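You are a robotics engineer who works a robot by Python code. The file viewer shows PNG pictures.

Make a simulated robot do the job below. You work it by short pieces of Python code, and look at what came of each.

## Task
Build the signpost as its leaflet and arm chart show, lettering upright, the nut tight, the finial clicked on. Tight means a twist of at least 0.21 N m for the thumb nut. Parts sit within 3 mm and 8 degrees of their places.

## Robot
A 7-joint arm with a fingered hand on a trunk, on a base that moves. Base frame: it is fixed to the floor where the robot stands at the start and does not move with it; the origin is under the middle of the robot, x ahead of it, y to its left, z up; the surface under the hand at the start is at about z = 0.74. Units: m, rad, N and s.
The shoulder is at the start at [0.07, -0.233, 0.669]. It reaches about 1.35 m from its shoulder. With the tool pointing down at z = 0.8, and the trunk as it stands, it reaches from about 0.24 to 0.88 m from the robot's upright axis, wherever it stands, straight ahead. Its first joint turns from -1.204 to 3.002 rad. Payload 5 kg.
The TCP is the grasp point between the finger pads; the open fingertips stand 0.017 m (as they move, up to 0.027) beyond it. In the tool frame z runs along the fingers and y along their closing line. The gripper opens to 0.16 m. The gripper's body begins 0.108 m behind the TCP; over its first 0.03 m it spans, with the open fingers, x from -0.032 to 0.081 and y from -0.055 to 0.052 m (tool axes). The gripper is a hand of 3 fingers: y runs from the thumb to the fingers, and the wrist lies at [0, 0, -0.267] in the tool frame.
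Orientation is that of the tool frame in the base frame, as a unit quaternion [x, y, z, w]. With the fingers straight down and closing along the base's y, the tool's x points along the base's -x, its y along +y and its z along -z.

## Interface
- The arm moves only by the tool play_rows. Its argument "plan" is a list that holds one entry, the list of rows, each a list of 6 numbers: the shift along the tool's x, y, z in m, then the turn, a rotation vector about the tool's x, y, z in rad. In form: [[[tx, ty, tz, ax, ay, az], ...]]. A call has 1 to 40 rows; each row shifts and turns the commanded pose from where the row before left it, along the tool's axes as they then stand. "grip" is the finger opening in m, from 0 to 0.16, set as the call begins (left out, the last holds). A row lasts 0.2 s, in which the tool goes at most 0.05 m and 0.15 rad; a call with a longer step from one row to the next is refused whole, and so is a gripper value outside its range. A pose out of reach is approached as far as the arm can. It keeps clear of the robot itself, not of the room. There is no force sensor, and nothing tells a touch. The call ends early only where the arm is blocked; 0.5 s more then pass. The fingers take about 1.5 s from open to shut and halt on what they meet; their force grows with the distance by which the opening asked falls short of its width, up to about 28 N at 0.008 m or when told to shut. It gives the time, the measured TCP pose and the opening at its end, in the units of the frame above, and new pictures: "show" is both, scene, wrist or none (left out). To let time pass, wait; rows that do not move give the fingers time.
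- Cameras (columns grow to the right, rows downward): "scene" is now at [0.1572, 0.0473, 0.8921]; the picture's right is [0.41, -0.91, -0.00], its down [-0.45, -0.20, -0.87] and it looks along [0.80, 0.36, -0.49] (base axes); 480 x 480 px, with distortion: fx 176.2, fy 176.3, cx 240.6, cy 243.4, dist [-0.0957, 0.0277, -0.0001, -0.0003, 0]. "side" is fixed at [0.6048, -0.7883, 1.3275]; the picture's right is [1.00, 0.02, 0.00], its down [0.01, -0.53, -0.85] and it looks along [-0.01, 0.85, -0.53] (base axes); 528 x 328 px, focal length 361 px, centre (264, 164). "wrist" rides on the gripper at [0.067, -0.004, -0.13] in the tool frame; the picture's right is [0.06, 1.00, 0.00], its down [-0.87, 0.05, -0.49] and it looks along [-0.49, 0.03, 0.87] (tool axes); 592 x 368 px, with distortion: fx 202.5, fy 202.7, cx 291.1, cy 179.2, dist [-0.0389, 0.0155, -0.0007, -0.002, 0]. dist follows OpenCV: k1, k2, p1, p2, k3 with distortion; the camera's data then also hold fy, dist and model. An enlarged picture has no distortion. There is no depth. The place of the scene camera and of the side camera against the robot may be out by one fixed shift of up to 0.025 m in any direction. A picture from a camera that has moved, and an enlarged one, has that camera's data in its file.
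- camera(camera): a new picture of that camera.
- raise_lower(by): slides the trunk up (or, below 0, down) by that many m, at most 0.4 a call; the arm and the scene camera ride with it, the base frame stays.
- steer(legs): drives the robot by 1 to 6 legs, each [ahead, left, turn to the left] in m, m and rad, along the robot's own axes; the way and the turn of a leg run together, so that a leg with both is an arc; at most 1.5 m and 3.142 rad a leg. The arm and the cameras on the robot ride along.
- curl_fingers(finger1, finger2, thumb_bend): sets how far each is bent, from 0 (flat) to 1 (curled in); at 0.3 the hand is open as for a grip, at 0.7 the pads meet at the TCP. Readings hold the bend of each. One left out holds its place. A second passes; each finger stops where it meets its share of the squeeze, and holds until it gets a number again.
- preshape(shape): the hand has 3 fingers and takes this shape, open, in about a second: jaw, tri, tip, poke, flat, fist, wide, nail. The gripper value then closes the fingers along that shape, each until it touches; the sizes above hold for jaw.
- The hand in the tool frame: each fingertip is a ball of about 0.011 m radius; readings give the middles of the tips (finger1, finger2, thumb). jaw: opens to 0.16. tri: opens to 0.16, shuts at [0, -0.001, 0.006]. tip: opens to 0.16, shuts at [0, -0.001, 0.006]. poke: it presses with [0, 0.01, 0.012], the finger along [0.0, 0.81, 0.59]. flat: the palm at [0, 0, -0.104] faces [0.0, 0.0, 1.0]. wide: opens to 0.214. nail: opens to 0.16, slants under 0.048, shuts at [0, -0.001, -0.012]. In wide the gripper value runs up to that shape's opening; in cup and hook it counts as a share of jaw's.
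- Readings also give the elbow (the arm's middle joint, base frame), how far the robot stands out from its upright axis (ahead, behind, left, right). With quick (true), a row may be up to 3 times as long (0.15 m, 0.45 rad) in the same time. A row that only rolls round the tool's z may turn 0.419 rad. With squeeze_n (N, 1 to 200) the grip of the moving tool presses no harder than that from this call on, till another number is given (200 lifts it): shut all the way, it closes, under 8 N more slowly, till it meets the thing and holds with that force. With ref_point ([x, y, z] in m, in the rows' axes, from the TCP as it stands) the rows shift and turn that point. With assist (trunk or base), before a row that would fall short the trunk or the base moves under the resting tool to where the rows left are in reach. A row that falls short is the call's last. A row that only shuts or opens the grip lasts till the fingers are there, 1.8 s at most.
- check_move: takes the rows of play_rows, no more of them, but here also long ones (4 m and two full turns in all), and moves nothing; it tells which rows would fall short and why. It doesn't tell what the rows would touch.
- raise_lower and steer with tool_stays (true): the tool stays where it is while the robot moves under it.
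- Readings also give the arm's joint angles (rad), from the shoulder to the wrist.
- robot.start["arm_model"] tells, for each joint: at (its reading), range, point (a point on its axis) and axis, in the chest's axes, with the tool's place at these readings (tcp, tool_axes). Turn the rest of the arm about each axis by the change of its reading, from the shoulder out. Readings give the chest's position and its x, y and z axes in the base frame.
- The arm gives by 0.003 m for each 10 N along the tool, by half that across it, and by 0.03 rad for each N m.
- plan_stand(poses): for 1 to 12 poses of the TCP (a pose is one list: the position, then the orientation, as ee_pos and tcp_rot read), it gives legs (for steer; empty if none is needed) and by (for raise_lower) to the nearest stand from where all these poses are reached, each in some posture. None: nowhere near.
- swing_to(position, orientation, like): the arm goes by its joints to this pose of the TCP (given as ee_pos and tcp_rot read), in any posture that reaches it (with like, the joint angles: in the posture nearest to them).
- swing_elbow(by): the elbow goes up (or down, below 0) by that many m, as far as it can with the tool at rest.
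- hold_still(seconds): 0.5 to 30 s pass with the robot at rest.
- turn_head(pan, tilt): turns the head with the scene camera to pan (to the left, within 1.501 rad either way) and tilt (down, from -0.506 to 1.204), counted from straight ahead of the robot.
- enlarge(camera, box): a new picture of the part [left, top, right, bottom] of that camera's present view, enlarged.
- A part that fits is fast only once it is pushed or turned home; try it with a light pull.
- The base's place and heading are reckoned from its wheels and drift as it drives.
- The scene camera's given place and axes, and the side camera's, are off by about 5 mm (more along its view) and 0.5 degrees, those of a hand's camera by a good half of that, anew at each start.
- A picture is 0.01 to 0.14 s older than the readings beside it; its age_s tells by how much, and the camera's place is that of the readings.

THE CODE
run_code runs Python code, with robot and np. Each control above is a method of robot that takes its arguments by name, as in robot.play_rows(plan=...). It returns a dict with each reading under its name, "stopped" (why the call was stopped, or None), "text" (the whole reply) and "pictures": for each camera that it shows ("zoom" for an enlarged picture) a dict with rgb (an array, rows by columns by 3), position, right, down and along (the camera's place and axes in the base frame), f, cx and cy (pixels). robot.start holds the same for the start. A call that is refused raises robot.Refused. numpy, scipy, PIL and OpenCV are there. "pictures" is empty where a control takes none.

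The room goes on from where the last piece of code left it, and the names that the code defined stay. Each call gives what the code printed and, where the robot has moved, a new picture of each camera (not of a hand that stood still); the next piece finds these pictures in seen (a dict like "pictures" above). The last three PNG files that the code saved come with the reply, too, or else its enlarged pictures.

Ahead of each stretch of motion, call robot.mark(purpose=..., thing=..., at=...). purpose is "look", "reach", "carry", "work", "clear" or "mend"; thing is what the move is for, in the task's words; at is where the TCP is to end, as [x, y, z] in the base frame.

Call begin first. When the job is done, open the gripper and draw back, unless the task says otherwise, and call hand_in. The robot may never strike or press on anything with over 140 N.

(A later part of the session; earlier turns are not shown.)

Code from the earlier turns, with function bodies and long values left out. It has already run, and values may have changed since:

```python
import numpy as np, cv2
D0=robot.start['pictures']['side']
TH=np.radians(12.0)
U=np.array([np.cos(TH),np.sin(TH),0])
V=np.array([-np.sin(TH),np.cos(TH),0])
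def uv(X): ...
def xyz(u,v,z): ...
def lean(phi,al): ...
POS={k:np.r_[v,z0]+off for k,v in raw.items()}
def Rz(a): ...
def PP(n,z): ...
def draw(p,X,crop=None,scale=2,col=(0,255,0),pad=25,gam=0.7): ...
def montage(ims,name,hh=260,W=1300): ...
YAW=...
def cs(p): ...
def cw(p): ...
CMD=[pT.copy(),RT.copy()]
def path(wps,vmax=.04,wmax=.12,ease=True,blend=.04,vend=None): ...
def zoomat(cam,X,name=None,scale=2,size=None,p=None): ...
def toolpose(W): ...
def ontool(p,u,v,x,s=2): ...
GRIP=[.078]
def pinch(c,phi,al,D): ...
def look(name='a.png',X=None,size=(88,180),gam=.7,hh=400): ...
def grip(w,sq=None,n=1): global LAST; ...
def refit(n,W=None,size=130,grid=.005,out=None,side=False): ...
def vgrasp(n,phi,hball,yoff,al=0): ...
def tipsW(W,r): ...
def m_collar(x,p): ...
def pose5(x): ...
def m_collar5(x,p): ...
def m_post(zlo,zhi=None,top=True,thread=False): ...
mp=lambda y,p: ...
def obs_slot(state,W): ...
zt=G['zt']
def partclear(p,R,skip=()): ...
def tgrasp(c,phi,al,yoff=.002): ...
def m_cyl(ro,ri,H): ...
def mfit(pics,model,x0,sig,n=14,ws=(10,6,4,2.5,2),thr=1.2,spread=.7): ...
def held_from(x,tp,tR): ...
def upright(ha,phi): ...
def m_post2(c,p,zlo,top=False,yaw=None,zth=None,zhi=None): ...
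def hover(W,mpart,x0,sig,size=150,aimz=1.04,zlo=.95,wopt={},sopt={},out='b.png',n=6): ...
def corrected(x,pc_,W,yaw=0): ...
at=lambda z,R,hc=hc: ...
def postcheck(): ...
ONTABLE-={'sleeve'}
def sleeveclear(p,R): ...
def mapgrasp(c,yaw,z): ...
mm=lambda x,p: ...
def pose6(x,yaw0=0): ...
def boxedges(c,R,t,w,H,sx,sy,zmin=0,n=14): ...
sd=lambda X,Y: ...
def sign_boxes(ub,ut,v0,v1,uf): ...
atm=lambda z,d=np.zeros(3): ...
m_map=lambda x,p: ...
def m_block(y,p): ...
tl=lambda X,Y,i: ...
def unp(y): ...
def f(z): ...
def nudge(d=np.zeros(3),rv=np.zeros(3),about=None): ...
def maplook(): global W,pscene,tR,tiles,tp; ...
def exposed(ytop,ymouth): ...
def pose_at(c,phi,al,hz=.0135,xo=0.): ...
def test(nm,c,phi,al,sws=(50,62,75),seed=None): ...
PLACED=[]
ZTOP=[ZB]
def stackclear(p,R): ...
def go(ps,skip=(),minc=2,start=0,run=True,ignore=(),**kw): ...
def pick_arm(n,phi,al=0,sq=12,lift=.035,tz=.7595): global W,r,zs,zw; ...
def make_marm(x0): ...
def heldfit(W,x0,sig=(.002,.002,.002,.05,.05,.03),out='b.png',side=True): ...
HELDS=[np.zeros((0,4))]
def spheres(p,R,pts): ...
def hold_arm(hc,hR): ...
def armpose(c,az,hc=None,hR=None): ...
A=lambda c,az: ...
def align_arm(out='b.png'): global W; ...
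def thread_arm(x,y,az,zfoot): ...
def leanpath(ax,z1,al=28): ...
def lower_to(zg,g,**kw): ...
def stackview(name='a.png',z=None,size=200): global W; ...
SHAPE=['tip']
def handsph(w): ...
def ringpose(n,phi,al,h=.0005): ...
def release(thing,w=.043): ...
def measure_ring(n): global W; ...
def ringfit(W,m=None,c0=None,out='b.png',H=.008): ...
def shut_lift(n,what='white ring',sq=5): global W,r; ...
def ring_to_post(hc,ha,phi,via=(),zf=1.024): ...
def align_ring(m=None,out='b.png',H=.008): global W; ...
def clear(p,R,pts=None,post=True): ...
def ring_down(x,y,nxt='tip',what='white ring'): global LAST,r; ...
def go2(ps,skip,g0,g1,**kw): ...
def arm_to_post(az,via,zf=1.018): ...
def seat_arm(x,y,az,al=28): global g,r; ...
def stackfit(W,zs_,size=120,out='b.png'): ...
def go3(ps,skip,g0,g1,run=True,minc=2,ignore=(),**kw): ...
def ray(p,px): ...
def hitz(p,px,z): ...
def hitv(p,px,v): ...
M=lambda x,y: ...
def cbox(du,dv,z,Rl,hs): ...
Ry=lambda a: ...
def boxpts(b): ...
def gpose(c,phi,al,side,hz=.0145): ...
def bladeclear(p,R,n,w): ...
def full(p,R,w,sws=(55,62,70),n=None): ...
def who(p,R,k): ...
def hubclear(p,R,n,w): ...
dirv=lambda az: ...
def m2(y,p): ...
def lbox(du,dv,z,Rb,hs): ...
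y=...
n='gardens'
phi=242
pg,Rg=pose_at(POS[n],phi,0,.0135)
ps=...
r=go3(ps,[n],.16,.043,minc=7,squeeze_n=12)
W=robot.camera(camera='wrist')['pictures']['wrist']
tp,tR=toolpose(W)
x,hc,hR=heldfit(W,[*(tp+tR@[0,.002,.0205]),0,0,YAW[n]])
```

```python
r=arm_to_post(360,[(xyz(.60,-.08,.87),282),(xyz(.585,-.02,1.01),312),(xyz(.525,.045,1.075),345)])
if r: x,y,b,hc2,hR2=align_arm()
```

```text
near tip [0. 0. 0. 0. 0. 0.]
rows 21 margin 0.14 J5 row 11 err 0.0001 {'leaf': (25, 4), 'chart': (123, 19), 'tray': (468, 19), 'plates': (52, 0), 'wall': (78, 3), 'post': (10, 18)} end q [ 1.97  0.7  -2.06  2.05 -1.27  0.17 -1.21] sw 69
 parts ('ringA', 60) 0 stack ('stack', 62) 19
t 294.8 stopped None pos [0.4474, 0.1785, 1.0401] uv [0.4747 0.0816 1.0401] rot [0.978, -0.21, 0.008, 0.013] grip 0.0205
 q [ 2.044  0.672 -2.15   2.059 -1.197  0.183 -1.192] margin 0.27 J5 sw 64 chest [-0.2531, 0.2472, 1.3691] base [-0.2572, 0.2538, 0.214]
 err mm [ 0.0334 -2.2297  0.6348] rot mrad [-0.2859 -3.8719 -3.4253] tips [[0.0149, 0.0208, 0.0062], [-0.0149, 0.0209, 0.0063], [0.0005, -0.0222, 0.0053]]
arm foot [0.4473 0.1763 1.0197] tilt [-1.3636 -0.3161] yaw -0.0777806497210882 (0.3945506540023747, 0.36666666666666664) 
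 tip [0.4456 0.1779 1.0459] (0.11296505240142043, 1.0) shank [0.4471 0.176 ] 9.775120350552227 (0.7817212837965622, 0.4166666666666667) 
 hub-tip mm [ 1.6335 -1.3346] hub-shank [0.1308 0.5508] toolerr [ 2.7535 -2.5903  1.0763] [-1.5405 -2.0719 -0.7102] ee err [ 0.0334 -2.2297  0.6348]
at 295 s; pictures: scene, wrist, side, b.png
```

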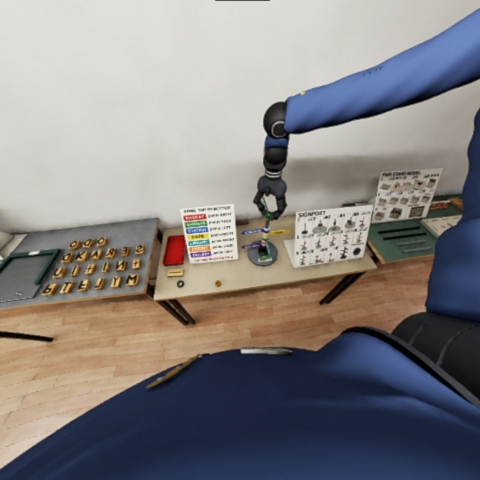

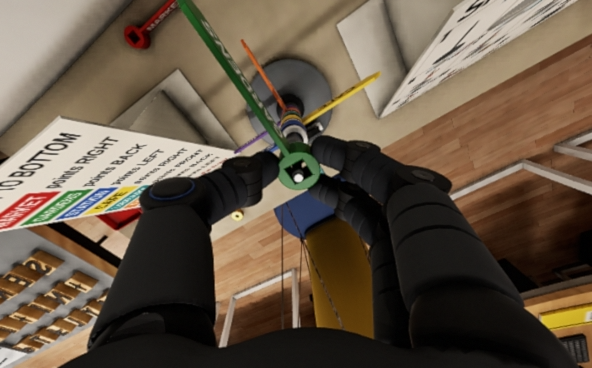

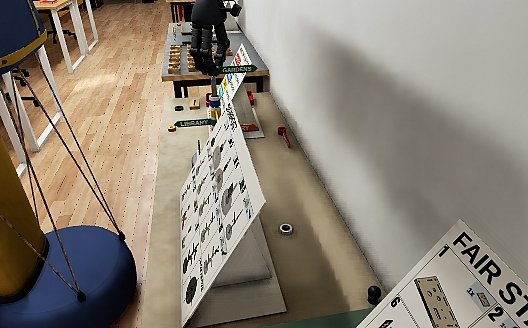

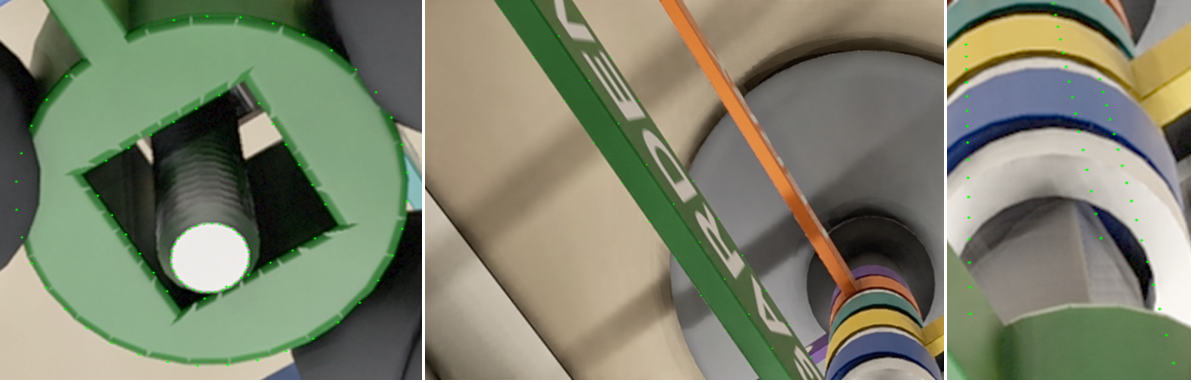

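```python
hc,hR=hc2,hR2;hold_arm(hc,hR)
ps,ax,dz=thread_arm(x,y,0,.962)
ps.append((ps[-1][0]-[0,0,.005],ps[-1][1]))
r=go(ps,minc=-3);assert r
stackview();postcheck()
a=zoomat('side',PP('post',.96),p=cs(D0));montage([(255*(a['rgb']/255.)**.7).astype(np.uint8)],'b.png',hh=450)
```

```text
axis [0.4429 0.1805] dz 0.00014948056032015877
rows 7 margin 0.29 J5 row 0 err 0.0001 {'leaf': (93, 6), 'chart': (106, 6), 'tray': (435, 6), 'plates': (243, 6), 'wall': (160, 0), 'post': (5, 3)} end q [ 1.95  0.67 -2.18  2.04 -1.13  0.11 -1.21] sw 64
 parts ('market', 233) 6 stack ('stack', 5) 6
t 296.6 stopped None pos [0.4449, 0.1812, 0.9781] uv [0.4729 0.0847 0.9781] rot [0.978, -0.21, 0.001, 0.001] grip 0.0202
 q [ 1.957  0.675 -2.176  2.044 -1.127  0.099 -1.208] margin 0.34 J5 sw 64 chest [-0.2535, 0.2471, 1.3689] base [-0.2572, 0.2538, 0.214]
 err mm [-0.8914 -0.6089  0.3441] rot mrad [ 2.2857 -0.6535 -4.8368] tips [[0.0149, 0.0208, 0.0062], [-0.0149, 0.0209, 0.0063], [0.0005, -0.0222, 0.0053]]
post in side view mm [-0.1129  0.5437] (0.5905665110738562, 0.5125)
at 297 s; pictures: scene, wrist, side, a.png, b.png
```

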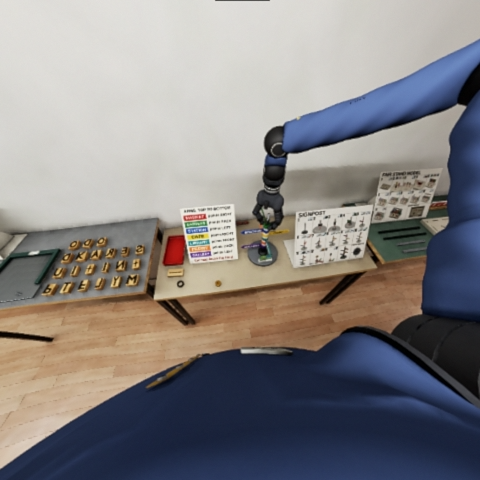

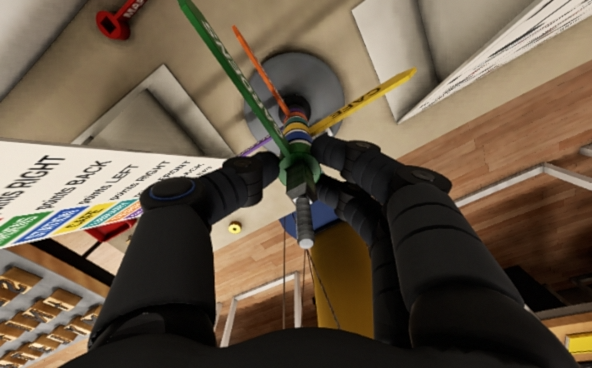

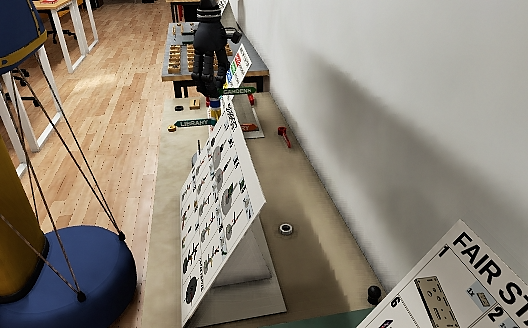

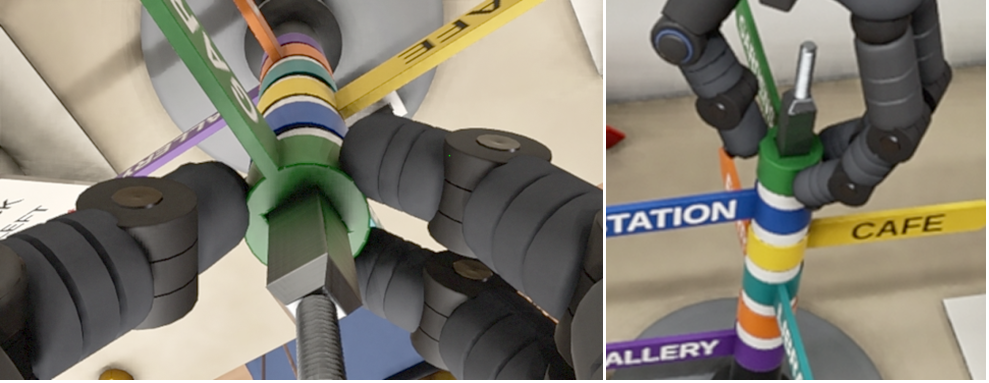

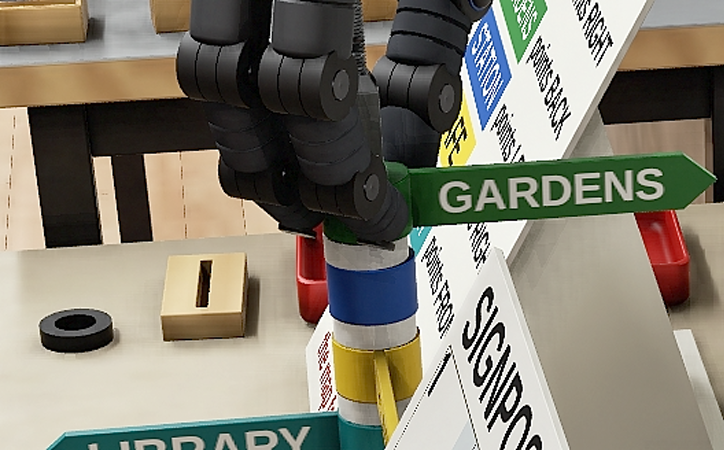

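```python
PLACED.append((.958,0));ZTOP[0]=.978;HELDS[0]=np.zeros((0,4))
SHAPE[0]='nail'
for g_ in(.03,.06,.1,.16):
    GRIP[0]=g_;print(g_,stackclear(*CMD),{k:int(v*1000) for k,v in clear(*CMD).items()})
pg,Rg=ringpose('ringA',325,0,.0003)
ps=path([(xyz(.487,.07,1.04),lean(324,0)),(xyz(.57,.0,1.06),lean(324,0)),(xyz(.606,-.17,.97),Rg),(xyz(.603,-.255,.86),Rg),(pg+[0,0,.045],Rg)],vmax=.04,wmax=.14,blend=.03,vend=.014)
GRIP[0]=.16;go3(ps,['ringA'],.16,.039,run=False);GRIP[0]=.039;full(pg,Rg,.039,sws=(60,));print(clear(pg,Rg))
SHAPE[0]='tip';GRIP[0]=.02
```

```text
0.03 ('stack', 5) {'leaf': 89, 'chart': 92, 'tray': 426, 'plates': 258, 'wall': 192, 'post': 8}
0.06 ('stack', 17) {'leaf': 81, 'chart': 85, 'tray': 415, 'plates': 253, 'wall': 192, 'post': 21}
0.1 ('stack', 35) {'leaf': 74, 'chart': 70, 'tray': 402, 'plates': 247, 'wall': 192, 'post': 34}
0.16 ('arm90@0.93', 55) {'leaf': 69, 'chart': 42, 'tray': 382, 'plates': 240, 'wall': 192, 'post': 34}
rows 17 margin 0.25 J5 row 4 err 0.0000 {'leaf': (26, 16), 'chart': (96, 0), 'tray': (435, 0), 'plates': (47, 16), 'wall': (59, 10), 'post': (10, 0)} end q [ 1.68  0.88 -2.31  1.38 -0.94  0.19 -1.99] sw 55
  {'leaf': (26, 16), 'chart': (46, 0), 'tray': (389, 0), 'plates': (47, 16), 'wall': (59, 10), 'post': (35, 2), 'part': (195, 16, 'finial'), 'stack': (49, 1, 'arm0@0.96')}
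NOT RUN 26
wall 66 tray 682 table 0.3  | sw60 m0.41(J3) J7 -2.06 l14 c419
{'leaf': np.float64(0.013959324475295782), 'chart': np.float64(0.4188373210114982), 'tray': np.float64(0.6823627984184361), 'plates': np.float64(0.012030305081605219), 'wall': np.float64(0.06561561905762915), 'post': np.float64(0.3043474027126996)}
at 297 s; pictures: none, as the robot has not moved
```

```python
robot.mark(purpose='clear',thing='GARDENS arm',at=[float(v) for v in ps[3][0]])
r=robot.preshape(shape='nail');LAST=r;SHAPE[0]='nail';GRIP[0]=.16
robot.mark(purpose='reach',thing='white ring',at=[float(v) for v in pg])
r=go3(ps,['ringA'],.16,.039,squeeze_n=5);assert r
e=measure_ring('ringA');print(uv(POS['ringA']))
a=zoomat('side',PP('post',.96),p=cs(D0));b_=zoomat('scene',PP('post',.9))
montage([(255*(p['rgb']/255.)**.7).astype(np.uint8) for p in (a,b_)],'a.png',hh=450,W=1500)
```

```text
rows 17 margin 0.25 J5 row 4 err 0.0000 {'leaf': (26, 16), 'chart': (96, 0), 'tray': (435, 0), 'plates': (47, 16), 'wall': (59, 10), 'post': (10, 0)} end q [ 1.68  0.88 -2.31  1.38 -0.94  0.19 -1.99] sw 55
  {'leaf': (26, 16), 'chart': (46, 0), 'tray': (389, 0), 'plates': (47, 16), 'wall': (59, 10), 'post': (35, 2), 'part': (195, 16, 'finial'), 'stack': (49, 1, 'arm0@0.96')}
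t 301.4 stopped None pos [0.6401, -0.1341, 0.7874] uv [ 0.5982 -0.2643  0.7874] rot [0.98, -0.2, 0.002, -0.001] grip 0.0388
 q [ 1.625  0.92  -2.178  1.382 -1.016  0.124 -2.037] margin 0.39 J3 sw 61 chest [-0.2521, 0.2448, 1.3692] base [-0.2572, 0.2538, 0.214]
 err mm [-1.3012 -0.668   2.569 ] rot mrad [ 1.1621 -4.3176 -1.2085] tips [[0.0146, 0.0294, -0.0115], [-0.0146, 0.0303, -0.0117], [0.0, -0.0325, -0.0129]]
ringA [ 0.6395 -0.1324  0.0147  0.0104] d mm [-1.5  2. ] (0.14502435198353536, 0.9761904761904762)
toolerr [ 0.0997 -1.558   1.4913]
[ 0.598  -0.2624  0.7395]
at 301 s; pictures: scene, wrist, side, a.png
```

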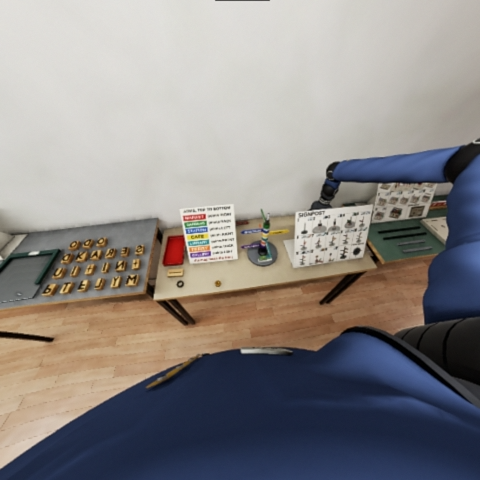

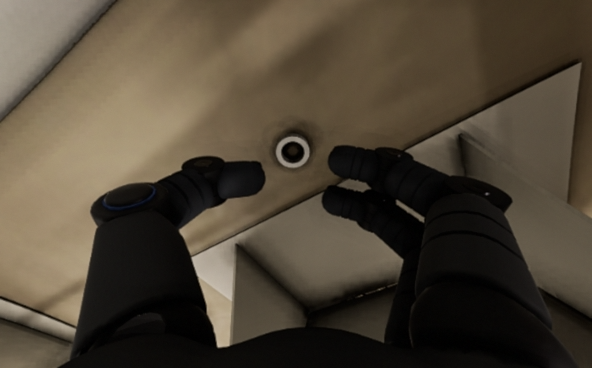

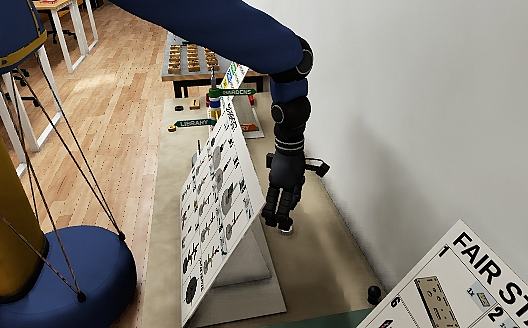

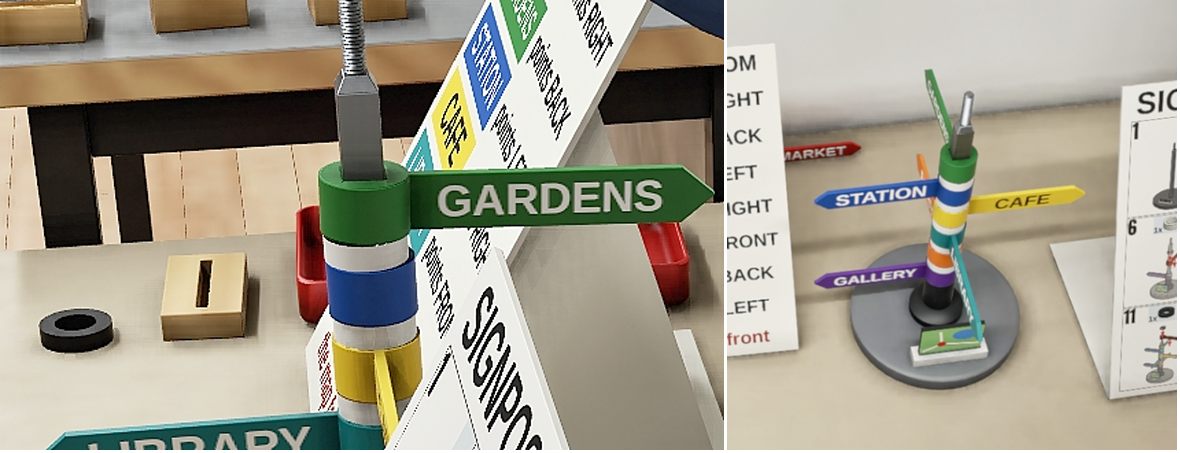

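```python
pg,Rg=ringpose('ringA',325,0,-.0002);pg=pg-e*[.5,.5,0]
r=go(path([(pg,Rg)],vmax=.02,vend=.005),['ringA'],minc=1);assert r
W=robot.camera(camera='wrist')['pictures']['wrist'];x,q=refit('ringA',W,size=100,grid=.003);tp,tR=toolpose(W);o_=tR.T@(np.r_[x[:2],zt]-tp);print('ring in tool mm',o_*1000)
if abs(o_[0])<.0035 and abs(o_[1])<.005: shut_lift('ringA'); x,hc,ha=ringfit(W)
else: W,zs,zw=look('a.png',X=PP('ringA',zt+.005),size=(88,130))
```

```text
rows 5 margin 0.38 J3 row 4 err 0.0000 {'leaf': (12, 4), 'chart': (412, 0), 'tray': (679, 4), 'plates': (11, 4), 'wall': (65, 0), 'post': (301, 4)} end q [ 1.55  0.88 -2.18  1.33 -0.96  0.13 -2.04] sw 59
 parts ('finial', 193) 2 stack ('arm270@0.90', 209) 4
t 302.9 stopped None pos [0.6382, -0.1319, 0.7406] uv [ 0.5968 -0.2617  0.7406] rot [0.98, -0.2, 0.002, -0.001] grip 0.0388
 q [ 1.56   0.887 -2.194  1.333 -0.948  0.124 -2.035] margin 0.37 J3 sw 59 chest [-0.2533, 0.2451, 1.3714] base [-0.2572, 0.2538, 0.214]
 err mm [-1.6632 -1.2268  1.269 ] rot mrad [ 1.1621 -4.3176 -1.2085] tips [[0.0146, 0.0294, -0.0115], [-0.0146, 0.0303, -0.0117], [0.0, -0.0325, -0.0129]]
ringA [ 0.6391 -0.1337  0.0148  0.0105] d mm [-0.4 -1.3] (0.1944007922881867, 1.0)
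ring in tool mm [-1.7264  0.3175  0.9196]
grip 0.018 t 304.4 bend [0.71, 0.71, 0.55] tips [[0.0149, 0.0178, -0.0119], [-0.015, 0.0182, -0.012], [0.0005, -0.0228, -0.013]] err [-1.3632 -1.1268  1.669 ]
t 305.9 stopped None pos [0.6395, -0.1317, 0.7722] uv [ 0.5981 -0.2618  0.7722] rot [0.98, -0.2, 0.003, -0.002] grip 0.0174
 q [ 1.606  0.908 -2.185  1.368 -0.991  0.122 -2.032] margin 0.38 J3 sw 60 chest [-0.2534, 0.2451, 1.3714] base [-0.2572, 0.2538, 0.214]
 err mm [-0.3632 -1.0268  0.869 ] rot mrad [ 2.7229 -6.6757 -1.2085] tips [[0.0149, 0.0173, -0.0116], [-0.015, 0.0182, -0.012], [0.0005, -0.0228, -0.013]]
ring [ 0.6413 -0.1318  0.7741] tilt [ 0.1772 -0.9365] (0.9064384130351467, 0.5) foot in tool [-0.0001  0.0001 -0.0017] axis [-0.0088  0.0063 -0.9999]
at 306 s; pictures: scene, wrist, side, b.png
```

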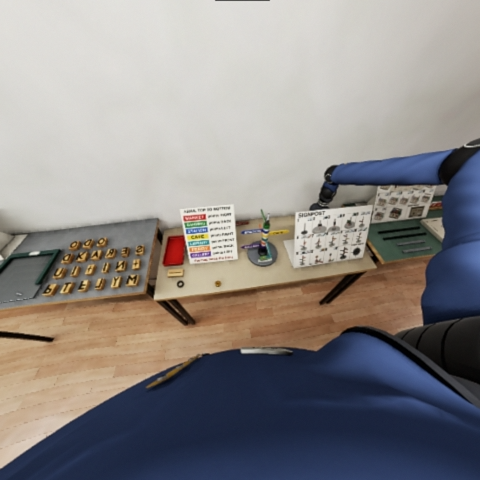

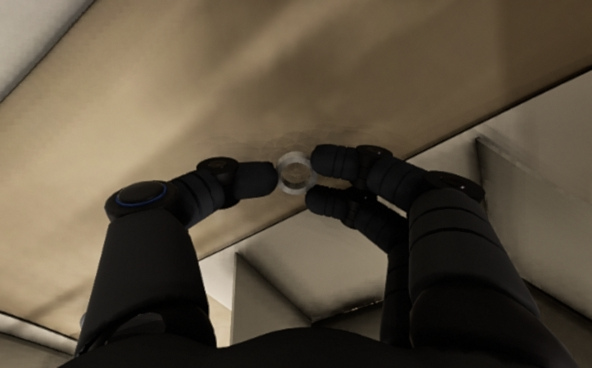

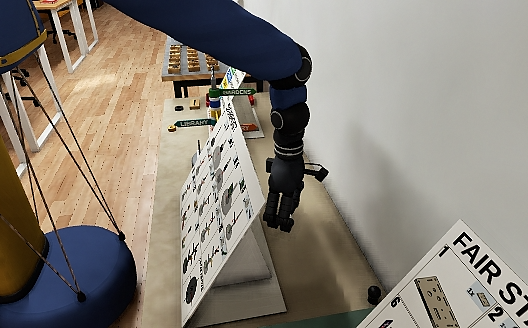

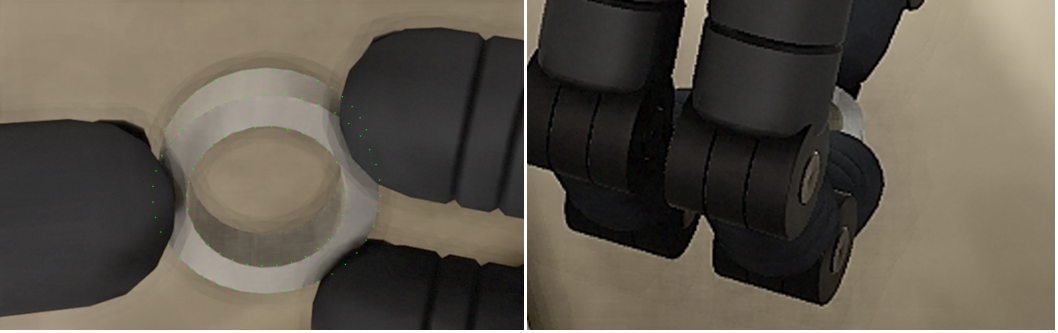

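```python
hc=np.array([-.0012,.0001,.0005]);ha=np.array([-.005,.003,-1.]);ha/=np.linalg.norm(ha)
via=[(xyz(.607,-.24,.88),lean(318,0)),(xyz(.60,-.11,1.04),lean(275,0)),(xyz(.525,.02,1.075),lean(235,0))]
r=ring_to_post(hc,ha,215,via)
if r: x,y=align_ring()
```

```text
near tip [0. 0. 0. 0. 0. 0.]
rows 24 margin 0.15 J5 row 13 err 0.0001 {'leaf': (26, 5), 'chart': (155, 22), 'tray': (458, 22), 'plates': (53, 0), 'wall': (62, 7), 'post': (5, 21)} end q [ 1.93  0.73 -2.03  2.06 -1.25  0.14  0.68] sw 71
 parts ('finial', 205) 0 stack ('stack', 46) 22
t 310.8 stopped None pos [0.4428, 0.1784, 1.027] uv [0.4702 0.0824 1.027 ] rot [-0.398, 0.917, 0.002, 0.0] grip 0.0164
 q [ 1.957  0.728 -2.053  2.061 -1.244  0.147  0.682] margin 0.22 J5 sw 70 chest [-0.2533, 0.2465, 1.3682] base [-0.2572, 0.2538, 0.214]
 err mm [-0.7541 -0.0513  2.5063] rot mrad [-2.0324  2.8152 -1.3272] tips [[0.0149, 0.0173, -0.0116], [-0.0154, 0.0171, -0.012], [-0.0005, -0.0239, -0.0134]]
ring [0.444  0.1779 1.0266] tilt [0.017  0.9498] (0.7075839357208962, 0.6) foot in tool [-0.     -0.0004 -0.0014] tip [0.444  0.1787 1.0449] (0.3312692375078742, 0.8125) 
 ring-tip mm [ 0.0165 -0.7601] toolerr [ 0.1898 -0.3192  0.685 ]
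at 311 s; pictures: scene, wrist, side, b.png
```

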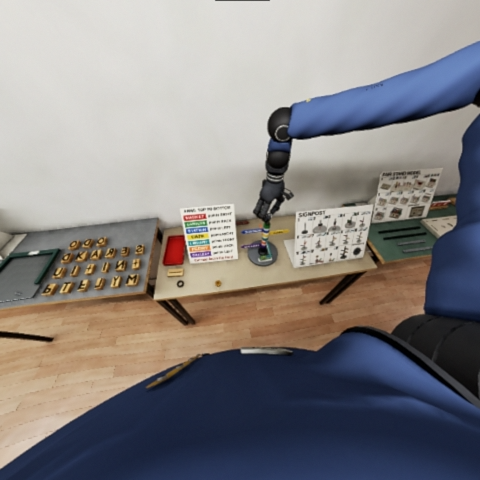

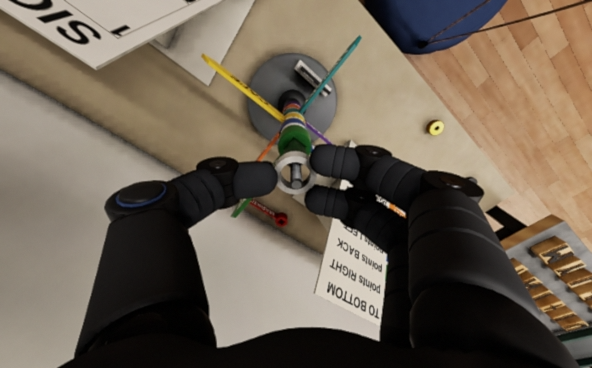

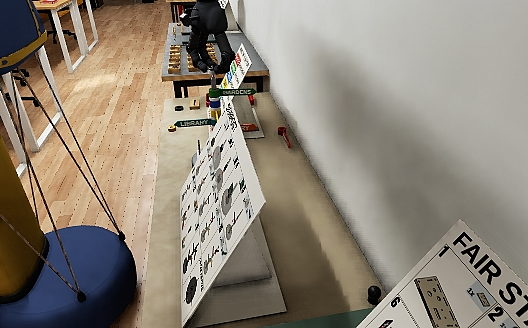

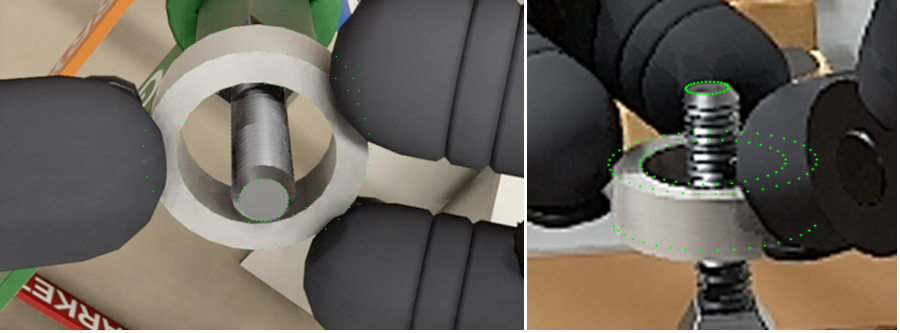

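```python
x[:2]+=[.0005,.0006]
ZTOP[0]=.978+.003
ring_down(x,y);ZTOP[0]=.987; stackview()
n='market';res=[]
for w in(.043,):
  GRIP[0]=w
  for phi in(186,190,194,198,202):
    for al in(6,8,10,12):
        for du in(.005,.007,.009,.011,.013,.015):
          for dv in(-.004,-.002,0,.002):
            p,R=gpose(POS[n]+du*U+dv*V,phi,al,0,.0165);c=clear(p,R,None,post=False);h=hubclear(p,R,n,w);bl=bladeclear(p,R,n,w)
            res.append((min(c['wall']*1000,c['chart']*1000,h.min()*2.5,bl*2.5),w*1000,phi,al,du*1000,dv*1000,c['wall']*1000,c['chart']*1000,*h,bl))
res=np.array(res);np.set_printoptions(precision=1);print(res[np.argsort(-res[:,0]+.1*res[:,3])[:8]]);np.set_printoptions(precision=4);GRIP[0]=.16
```

```text
rows 5 margin 0.23 J5 row 0 err 0.0001 {'leaf': (73, 4), 'chart': (140, 4), 'tray': (433, 4), 'plates': (263, 4), 'wall': (223, 0), 'post': (0, 3)} end q [ 1.89  0.72 -2.08  2.05 -1.2   0.09  0.67] sw 69
 parts ('market', 317) 4 stack ('stack', 2) 4
t 312.3 stopped None pos [0.4429, 0.1784, 0.9837] uv [0.4703 0.0824 0.9837] rot [-0.399, 0.917, 0.002, 0.003] grip 0.0164
 q [ 1.902  0.721 -2.079  2.053 -1.204  0.082  0.681] margin 0.26 J5 sw 69 chest [-0.2516, 0.2468, 1.3677] base [-0.2572, 0.2538, 0.214]
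 err mm [-0.1946 -0.1157  1.2   ] rot mrad [ 0.3574 -2.6927  0.4932] tips [[0.0149, 0.0173, -0.0116], [-0.0154, 0.0171, -0.012], [-0.0005, -0.0239, -0.0134]]
[[ 10.3  43.  198.   12.    7.    2.   11.1  18.4   5.2  11.8   9.    4.1]
 [ 10.1  43.  194.   12.   11.    2.   11.3  21.    4.   13.9  10.4   5.7]
 [  9.6  43.  194.   10.   11.    2.    9.6  30.1   4.   13.9  10.4   5.8]
 [  9.4  43.  194.   10.    9.    2.   11.6  28.2   4.8  13.    9.4   3.8]
 [  9.5  43.  190.   12.   13.    2.    9.5  21.8   4.3  15.5  10.6   5.3]
 [  9.4  43.  194.   12.    9.    2.   13.3  19.1   4.8  13.    9.4   3.7]
 [  8.9  43.  198.   10.    7.    2.    8.9  27.3   5.2  11.8   9.    4.1]
 [  8.9  43.  198.   10.    7.    0.    8.9  27.4   3.6   9.9  10.7   4.2]]
at 313 s; pictures: scene, wrist, side, a.png
```

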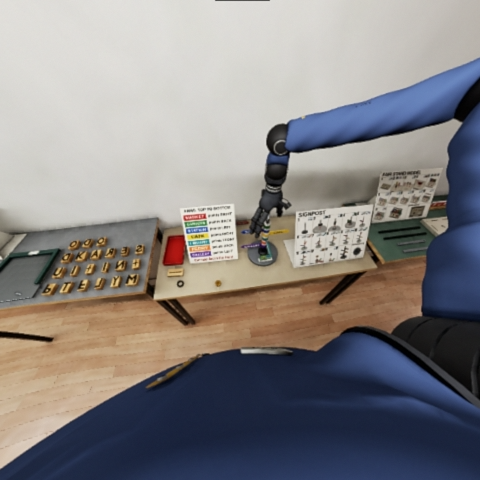

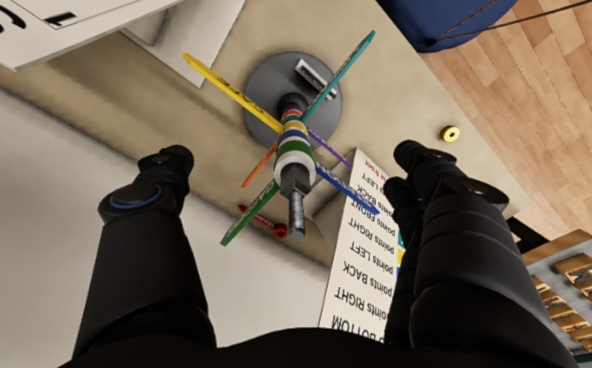

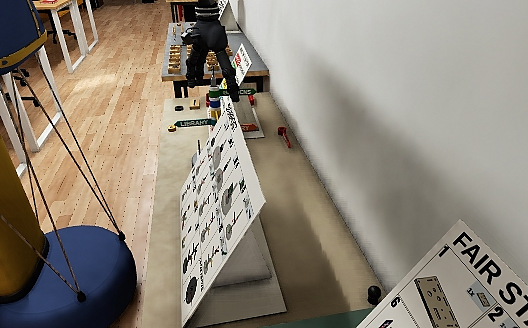

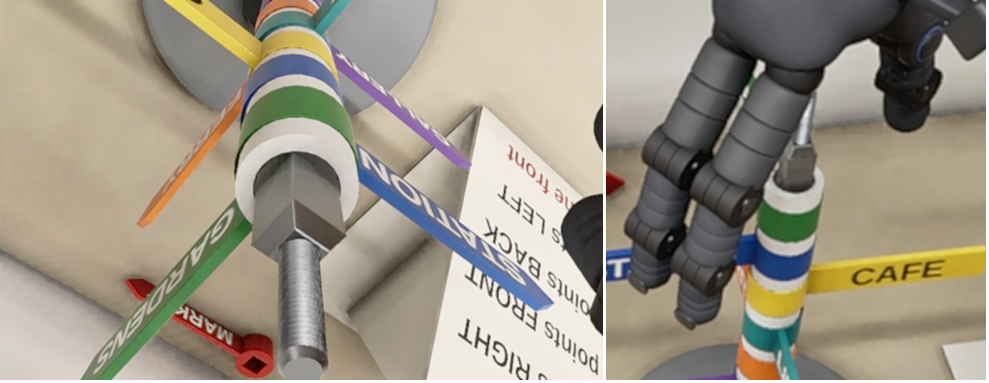

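```python
pg,Rg=gpose(POS[n]+.009*U+.002*V,195,10,0,.0165)
robot.mark(purpose='reach',thing='MARKET arm',at=[float(v) for v in pg])
ps=path([(xyz(.485,.09,1.06),lean(214,1)),(xyz(.60,.13,1.06),lean(205,6)),(xyz(.705,.18,.98),Rg),(xyz(.713,.195,.85),Rg),(xyz(.716,.21,.805),Rg),(pg+[0,0,.025]-.003*V-.002*U,Rg)],vmax=.04,wmax=.14,blend=.025,vend=.010)
r=go3(ps,[n],.16,.045,minc=7,squeeze_n=12)
if r:
    W,zs,zw=look('a.png',X=POS[n]+[0,0,.05],size=(88,220));refit(n,W,size=130,grid=.004,out='b.png');print(toolpose(W)[0]-CMD[0])
```

```text
rows 16 margin 0.21 J5 row 2 err 0.0001 {'leaf': (88, 0), 'chart': (25, 7), 'tray': (214, 15), 'plates': (51, 15), 'wall': (12, 15), 'post': (13, 0)} end q [ 1.56  0.3  -2.09  1.32 -0.94 -0.01  0.8 ] sw 64
  {'leaf': (56, 0), 'chart': (25, 7), 'tray': (214, 15), 'plates': (51, 15), 'wall': (12, 14), 'post': (27, 3), 'part': (290, 0, 'nut'), 'stack': (35, 0, 'arm90@0.93')}
t 316.9 stopped None pos [0.6547, 0.3735, 0.7862] uv [0.718  0.2292 0.7862] rot [-0.231, 0.969, 0.019, 0.084] grip 0.0438
 q [ 1.557  0.314 -2.075  1.318 -0.951 -0.019  0.785] margin 0.49 J3 sw 65 chest [-0.2515, 0.2494, 1.3708] base [-0.2572, 0.2538, 0.214]
 err mm [ 1.0706 -3.7958 -0.2474] rot mrad [-2.7055  0.9418 -3.3683] tips [[0.0148, 0.032, 0.0074], [-0.015, 0.0316, 0.0072], [-0.0006, -0.0336, 0.0054]]
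market [ 0.6465  0.3797 -1.3734  0.0156  0.0074] d mm [0.  0.7] (0.2540343620597295, 0.717391304347826)
[ 0.0018 -0.0032 -0.0002]
at 317 s; pictures: scene, wrist, side, a.png, b.png
```

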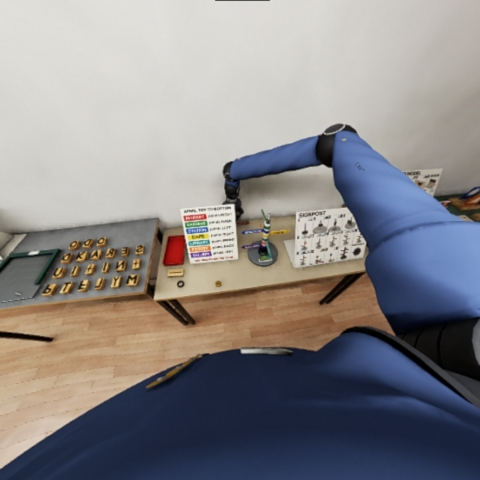

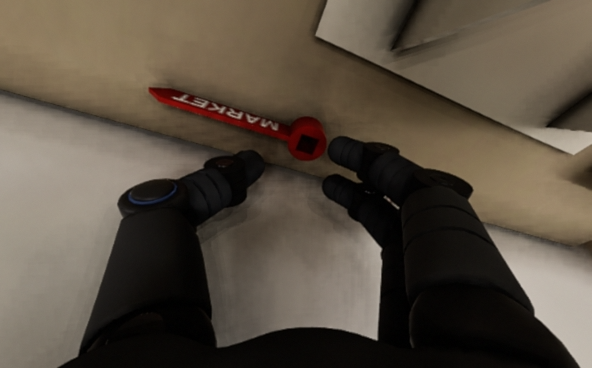

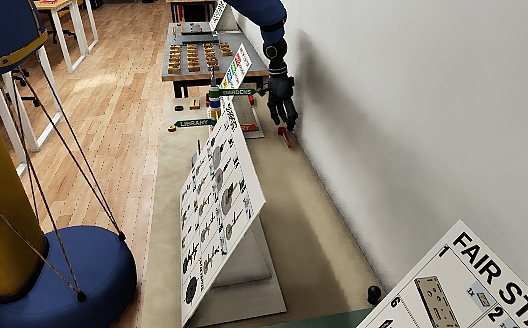

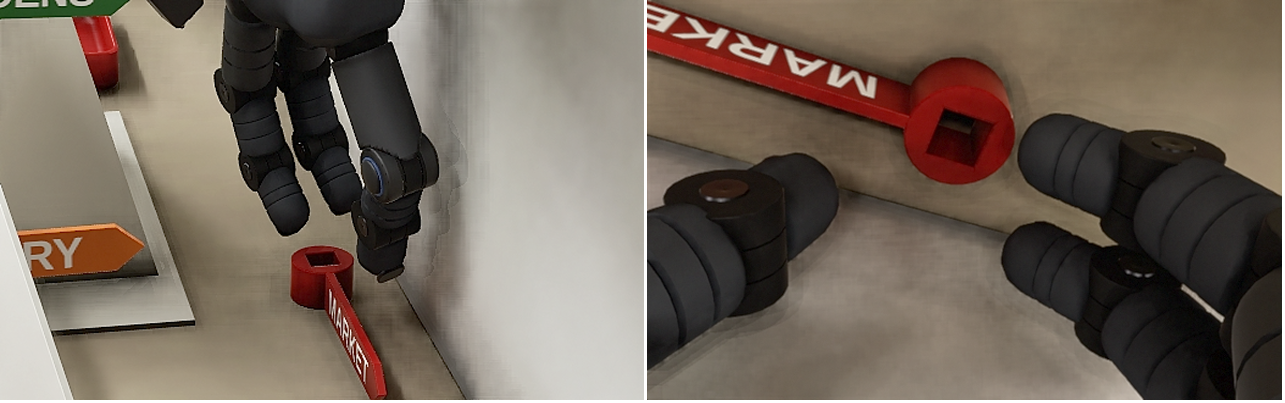

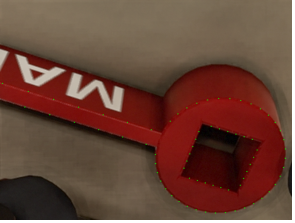

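```python
x,q=refit(n,W,size=130,grid=.003);POS[n][:2]=x[:2];YAW[n]=x[2];e=toolpose(W)[0]-CMD[0]
c0_=POS[n]+.0088*U+.003*V-e*[.6,.6,0]
P0=gpose(c0_,195,10,0,.0165);print(hubclear(*P0,n,.044),bladeclear(*P0,n,.044))
c2_=c0_-.019*U
ps=path([(P0[0]+[0,0,.018],P0[1]),P0],vmax=.012,vend=.006,blend=.005)+[gpose(c0_+(c2_-c0_)*t,195+2*t,10-3*t,0,.0165-.001*t) for t in(.2,.45,.7,.9,1)]
robot.mark(purpose='work',thing='MARKET arm (draw it off the wall so that the fingers fit round it)',at=[float(v) for v in ps[-1][0]])
GRIP[0]=.045;r=go(ps,[n],minc=5)
if r:
    W,zs,zw=look('a.png',X=POS[n]+[0,0,.03],size=(88,220))
    POS[n]=POS[n]-.007*U;x,q=refit(n,W,size=130,grid=.009);print(uv(np.r_[x[:2],0]))
    x0=np.r_[x[:2],zt,0,0,TH+np.radians(260)];m=make_marm(x0)
    pics=[cw(zoomat('wrist',x0[:3]+Rz(x0[5])@[a_,0,.015],p=cw(W),size=130)) for a_ in(.01,.07)]+[cs(zoomat('side',x0[:3]+Rz(x0[5])@[.06,0,.01],p=cs(D0)))]
    xa,q=mfit(pics,m,x0,[.001,.001,.0003,.003,.003,.12],n=8,ws=(12,8,4,2.5,2));print(uv(xa[:3]),np.degrees(xa[5]-TH)%360,q)
    montage([draw(p,m(xa,p)[0],True,pad=8,gam=.6) for p in pics],'b.png',hh=330,W=1500)
```

```text
market [ 0.6465  0.3797 -1.3736  0.0155  0.0074] d mm [0.  0.7] (0.2591992814412716, 0.6956521739130435)
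[ 8.3209 15.8388  6.9172] 3.7590600602080033
rows 9 margin 0.48 J3 row 8 err 0.0001 {'leaf': (202, 3), 'chart': (23, 8), 'tray': (199, 8), 'plates': (23, 8), 'wall': (11, 2), 'post': (124, 3)} end q [ 1.52  0.29 -2.08  1.29 -0.96  0.01  0.75] sw 65
 parts ('nut', 316) 8 stack ('arm0@0.96', 108) 0
t 319.0 stopped None pos [0.6357, 0.3793, 0.7622] uv [0.7007 0.2388 0.7622] rot [-0.247, 0.967, 0.015, 0.061] grip 0.0443
 q [ 1.541  0.286 -2.101  1.3   -0.951  0.014  0.77 ] margin 0.46 J3 sw 64 chest [-0.2525, 0.2499, 1.3674] base [-0.2572, 0.2538, 0.214]
 err mm [ 0.4468 -1.0513  1.71  ] rot mrad [ 0.7204 -3.6401 -6.0504] tips [[0.0152, 0.0331, 0.0055], [-0.015, 0.0316, 0.0072], [-0.0006, -0.0336, 0.0054]]
market [ 0.6364  0.3788 -1.3761  0.0155  0.0074] d mm [-3.3  0.5] (0.3788462252893069, 0.5217391304347826)
[0.7012 0.2382 0.    ]
[0.7022 0.2387 0.7387] 264.885698485578 (0.6400419062127497, 0.4861111111111111)
at 319 s; pictures: scene, wrist, side, a.png, b.png
```

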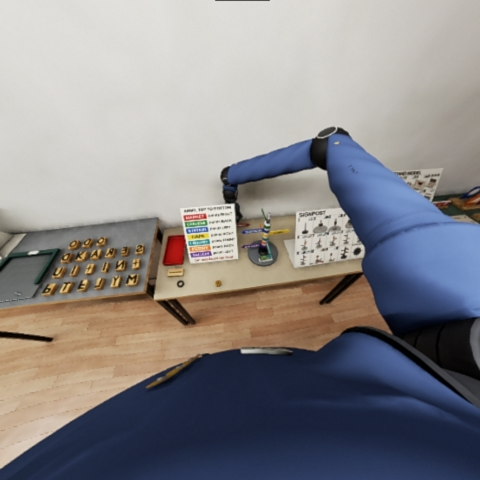

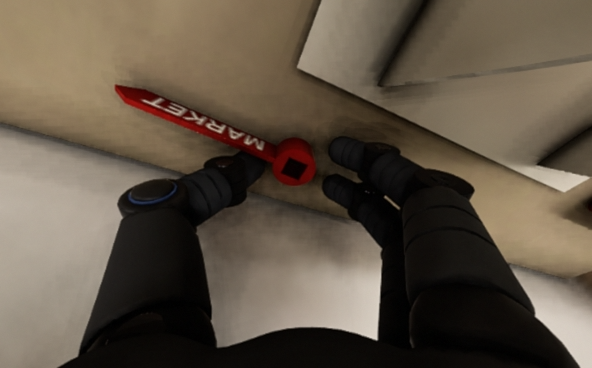

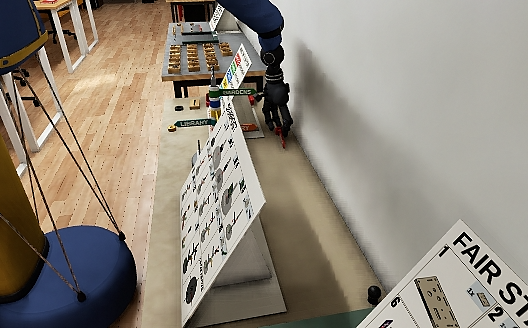

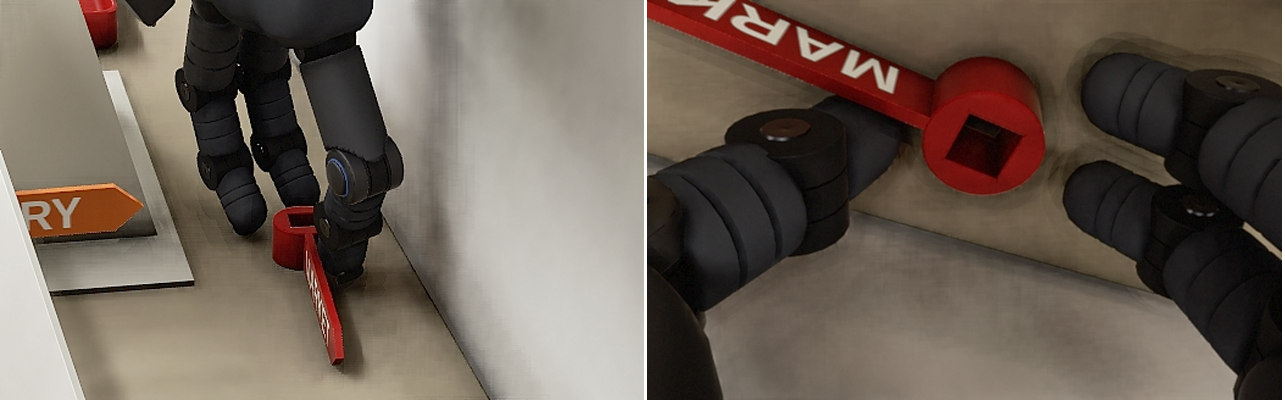

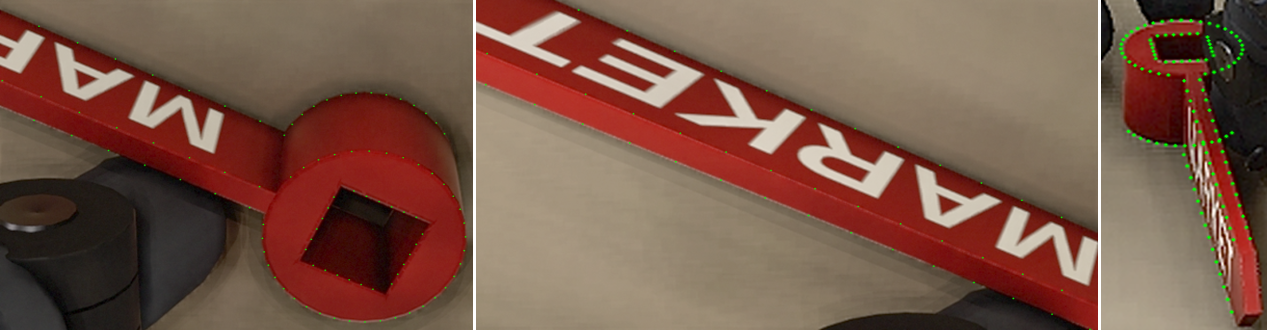

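```python
POS[n][:2]=(x[:2]+xa[:2])/2;YAW[n]=xa[5]-np.radians(.4)
for phi,al in((210,6),(212,7),(212,8),(215,8)):
    p,R=gpose(POS[n],phi,al,0,.015);print(phi,al,'closed blade %.1f'%bladeclear(p,R,n,.0215),end=' ');full(p,R,.044,sws=(62,),n=n)
e=toolpose(W)[0]-CMD[0];print(e*1000)
pg,Rg=gpose(POS[n]-e*[.4,.4,0],211,7,0,.015)
robot.mark(purpose='reach',thing='MARKET arm',at=[float(v) for v in pg])
r=go(path([(pg,Rg)],vmax=.012,wmax=.09,vend=.006),[n],minc=4);assert r
r=grip(0.0,12)
robot.mark(purpose='carry',thing='MARKET arm',at=[float(v) for v in PP('post',ZTOP[0]+.015)])
GRIP[0]=.024
r=go([(CMD[0]+[0,0,d]+dv*V,CMD[1]) for d,dv in((.005,0),(.017,-.002),(.033,-.008))],[n],minc=4);assert r
ONTABLE.discard(n)
W,zs,zw=look('a.png',X=np.array(LAST['ee_pos'])+.02*Rz(YAW[n])[:,0],size=(88,220),hh=360)
tp,tR=toolpose(W); x,hc,hR=heldfit(W,[*(tp+tR@[0,.002,.0205]),0,0,YAW[n]])
```

```text
210 6 closed blade 0.3 wall 8 tray 204 table 1.9 blade 6.9 part ('market', 6)  | sw62 m0.43(J3) J7 0.53 l210 c25
212 7 closed blade 1.0 wall 6 tray 205 table 1.6 blade 7.9 part ('market', 7)  | sw62 m0.43(J3) J7 0.50 l206 c24
212 8 closed blade 1.0 wall 7 tray 205 table 1.4 blade 7.9 part ('market', 7)  | sw62 m0.43(J3) J7 0.51 l204 c23
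215 8 closed blade 2.0 wall 4 tray 206 table 1.4 blade 9.3 part ('market', 8)  | sw62 m0.43(J3) J7 0.45 l203 c22
[ 0.533  -0.6865  0.1996]
rows 4 margin 0.47 J3 row 0 err 0.0000 {'leaf': (200, 3), 'chart': (23, 3), 'tray': (200, 0), 'plates': (18, 3), 'wall': (7, 3), 'post': (124, 3)} end q [ 1.53  0.3  -2.09  1.29 -0.94  0.05  0.5 ] sw 65
 parts ('nut', 315) 3 stack ('arm0@0.84', 90) 3
t 320.5 stopped None pos [0.6383, 0.3766, 0.7612] uv [0.7027 0.2357 0.7612] rot [-0.364, 0.929, 0.022, 0.057] grip 0.0447
 q [ 1.56   0.286 -2.14   1.297 -0.906  0.068  0.531] margin 0.43 J3 sw 61 chest [-0.2527, 0.2496, 1.3674] base [-0.2572, 0.2538, 0.214]
 err mm [ 0.8609 -0.8913  1.21  ] rot mrad [-0.3573 -0.5269 -3.6613] tips [[0.0155, 0.0341, 0.0061], [-0.015, 0.0316, 0.0072], [-0.0006, -0.0336, 0.0054]]
grip 0.0223 t 321.9 bend [0.64, 0.65, 0.65] tips [[0.0152, 0.0231, 0.0062], [-0.0154, 0.0197, 0.0057], [-0.0002, -0.0211, 0.0034]] err [ 0.8609 -1.0913  0.81  ]
rows 3 margin 0.43 J3 row 0 err 0.0001 {'leaf': (211, 0), 'chart': (29, 0), 'tray': (210, 0), 'plates': (25, 0), 'wall': (9, 1), 'post': (132, 0)} end q [ 1.6   0.31 -2.13  1.34 -0.93  0.09  0.53] sw 62
 parts ('nut', 319) 0 stack ('arm0@0.96', 75) 2
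t 323.0 stopped None pos [0.6402, 0.3698, 0.7932] uv [0.7031 0.2286 0.7932] rot [-0.363, 0.93, 0.021, 0.058] grip 0.022
 q [ 1.602  0.309 -2.135  1.34  -0.929  0.077  0.543] margin 0.43 J3 sw 62 chest [-0.2527, 0.2494, 1.3677] base [-0.2572, 0.2538, 0.214]
 err mm [1.0976 0.1338 0.21  ] rot mrad [-1.4138 -2.9567 -6.4058] tips [[0.0152, 0.0231, 0.0062], [-0.0154, 0.0197, 0.0057], [-0.0002, -0.0211, 0.0034]]
arm [0.6386 0.3729 0.7718] tilt [ 0.4219 -1.716 ] yaw 264.9182783708692 (0.470245004053991, 0.4666666666666667) foot in tool [0.001  0.0034 0.0214] axis [-0.0956  0.0113 -0.9954]
at 323 s; pictures: scene, wrist, side, a.png, b.png
```

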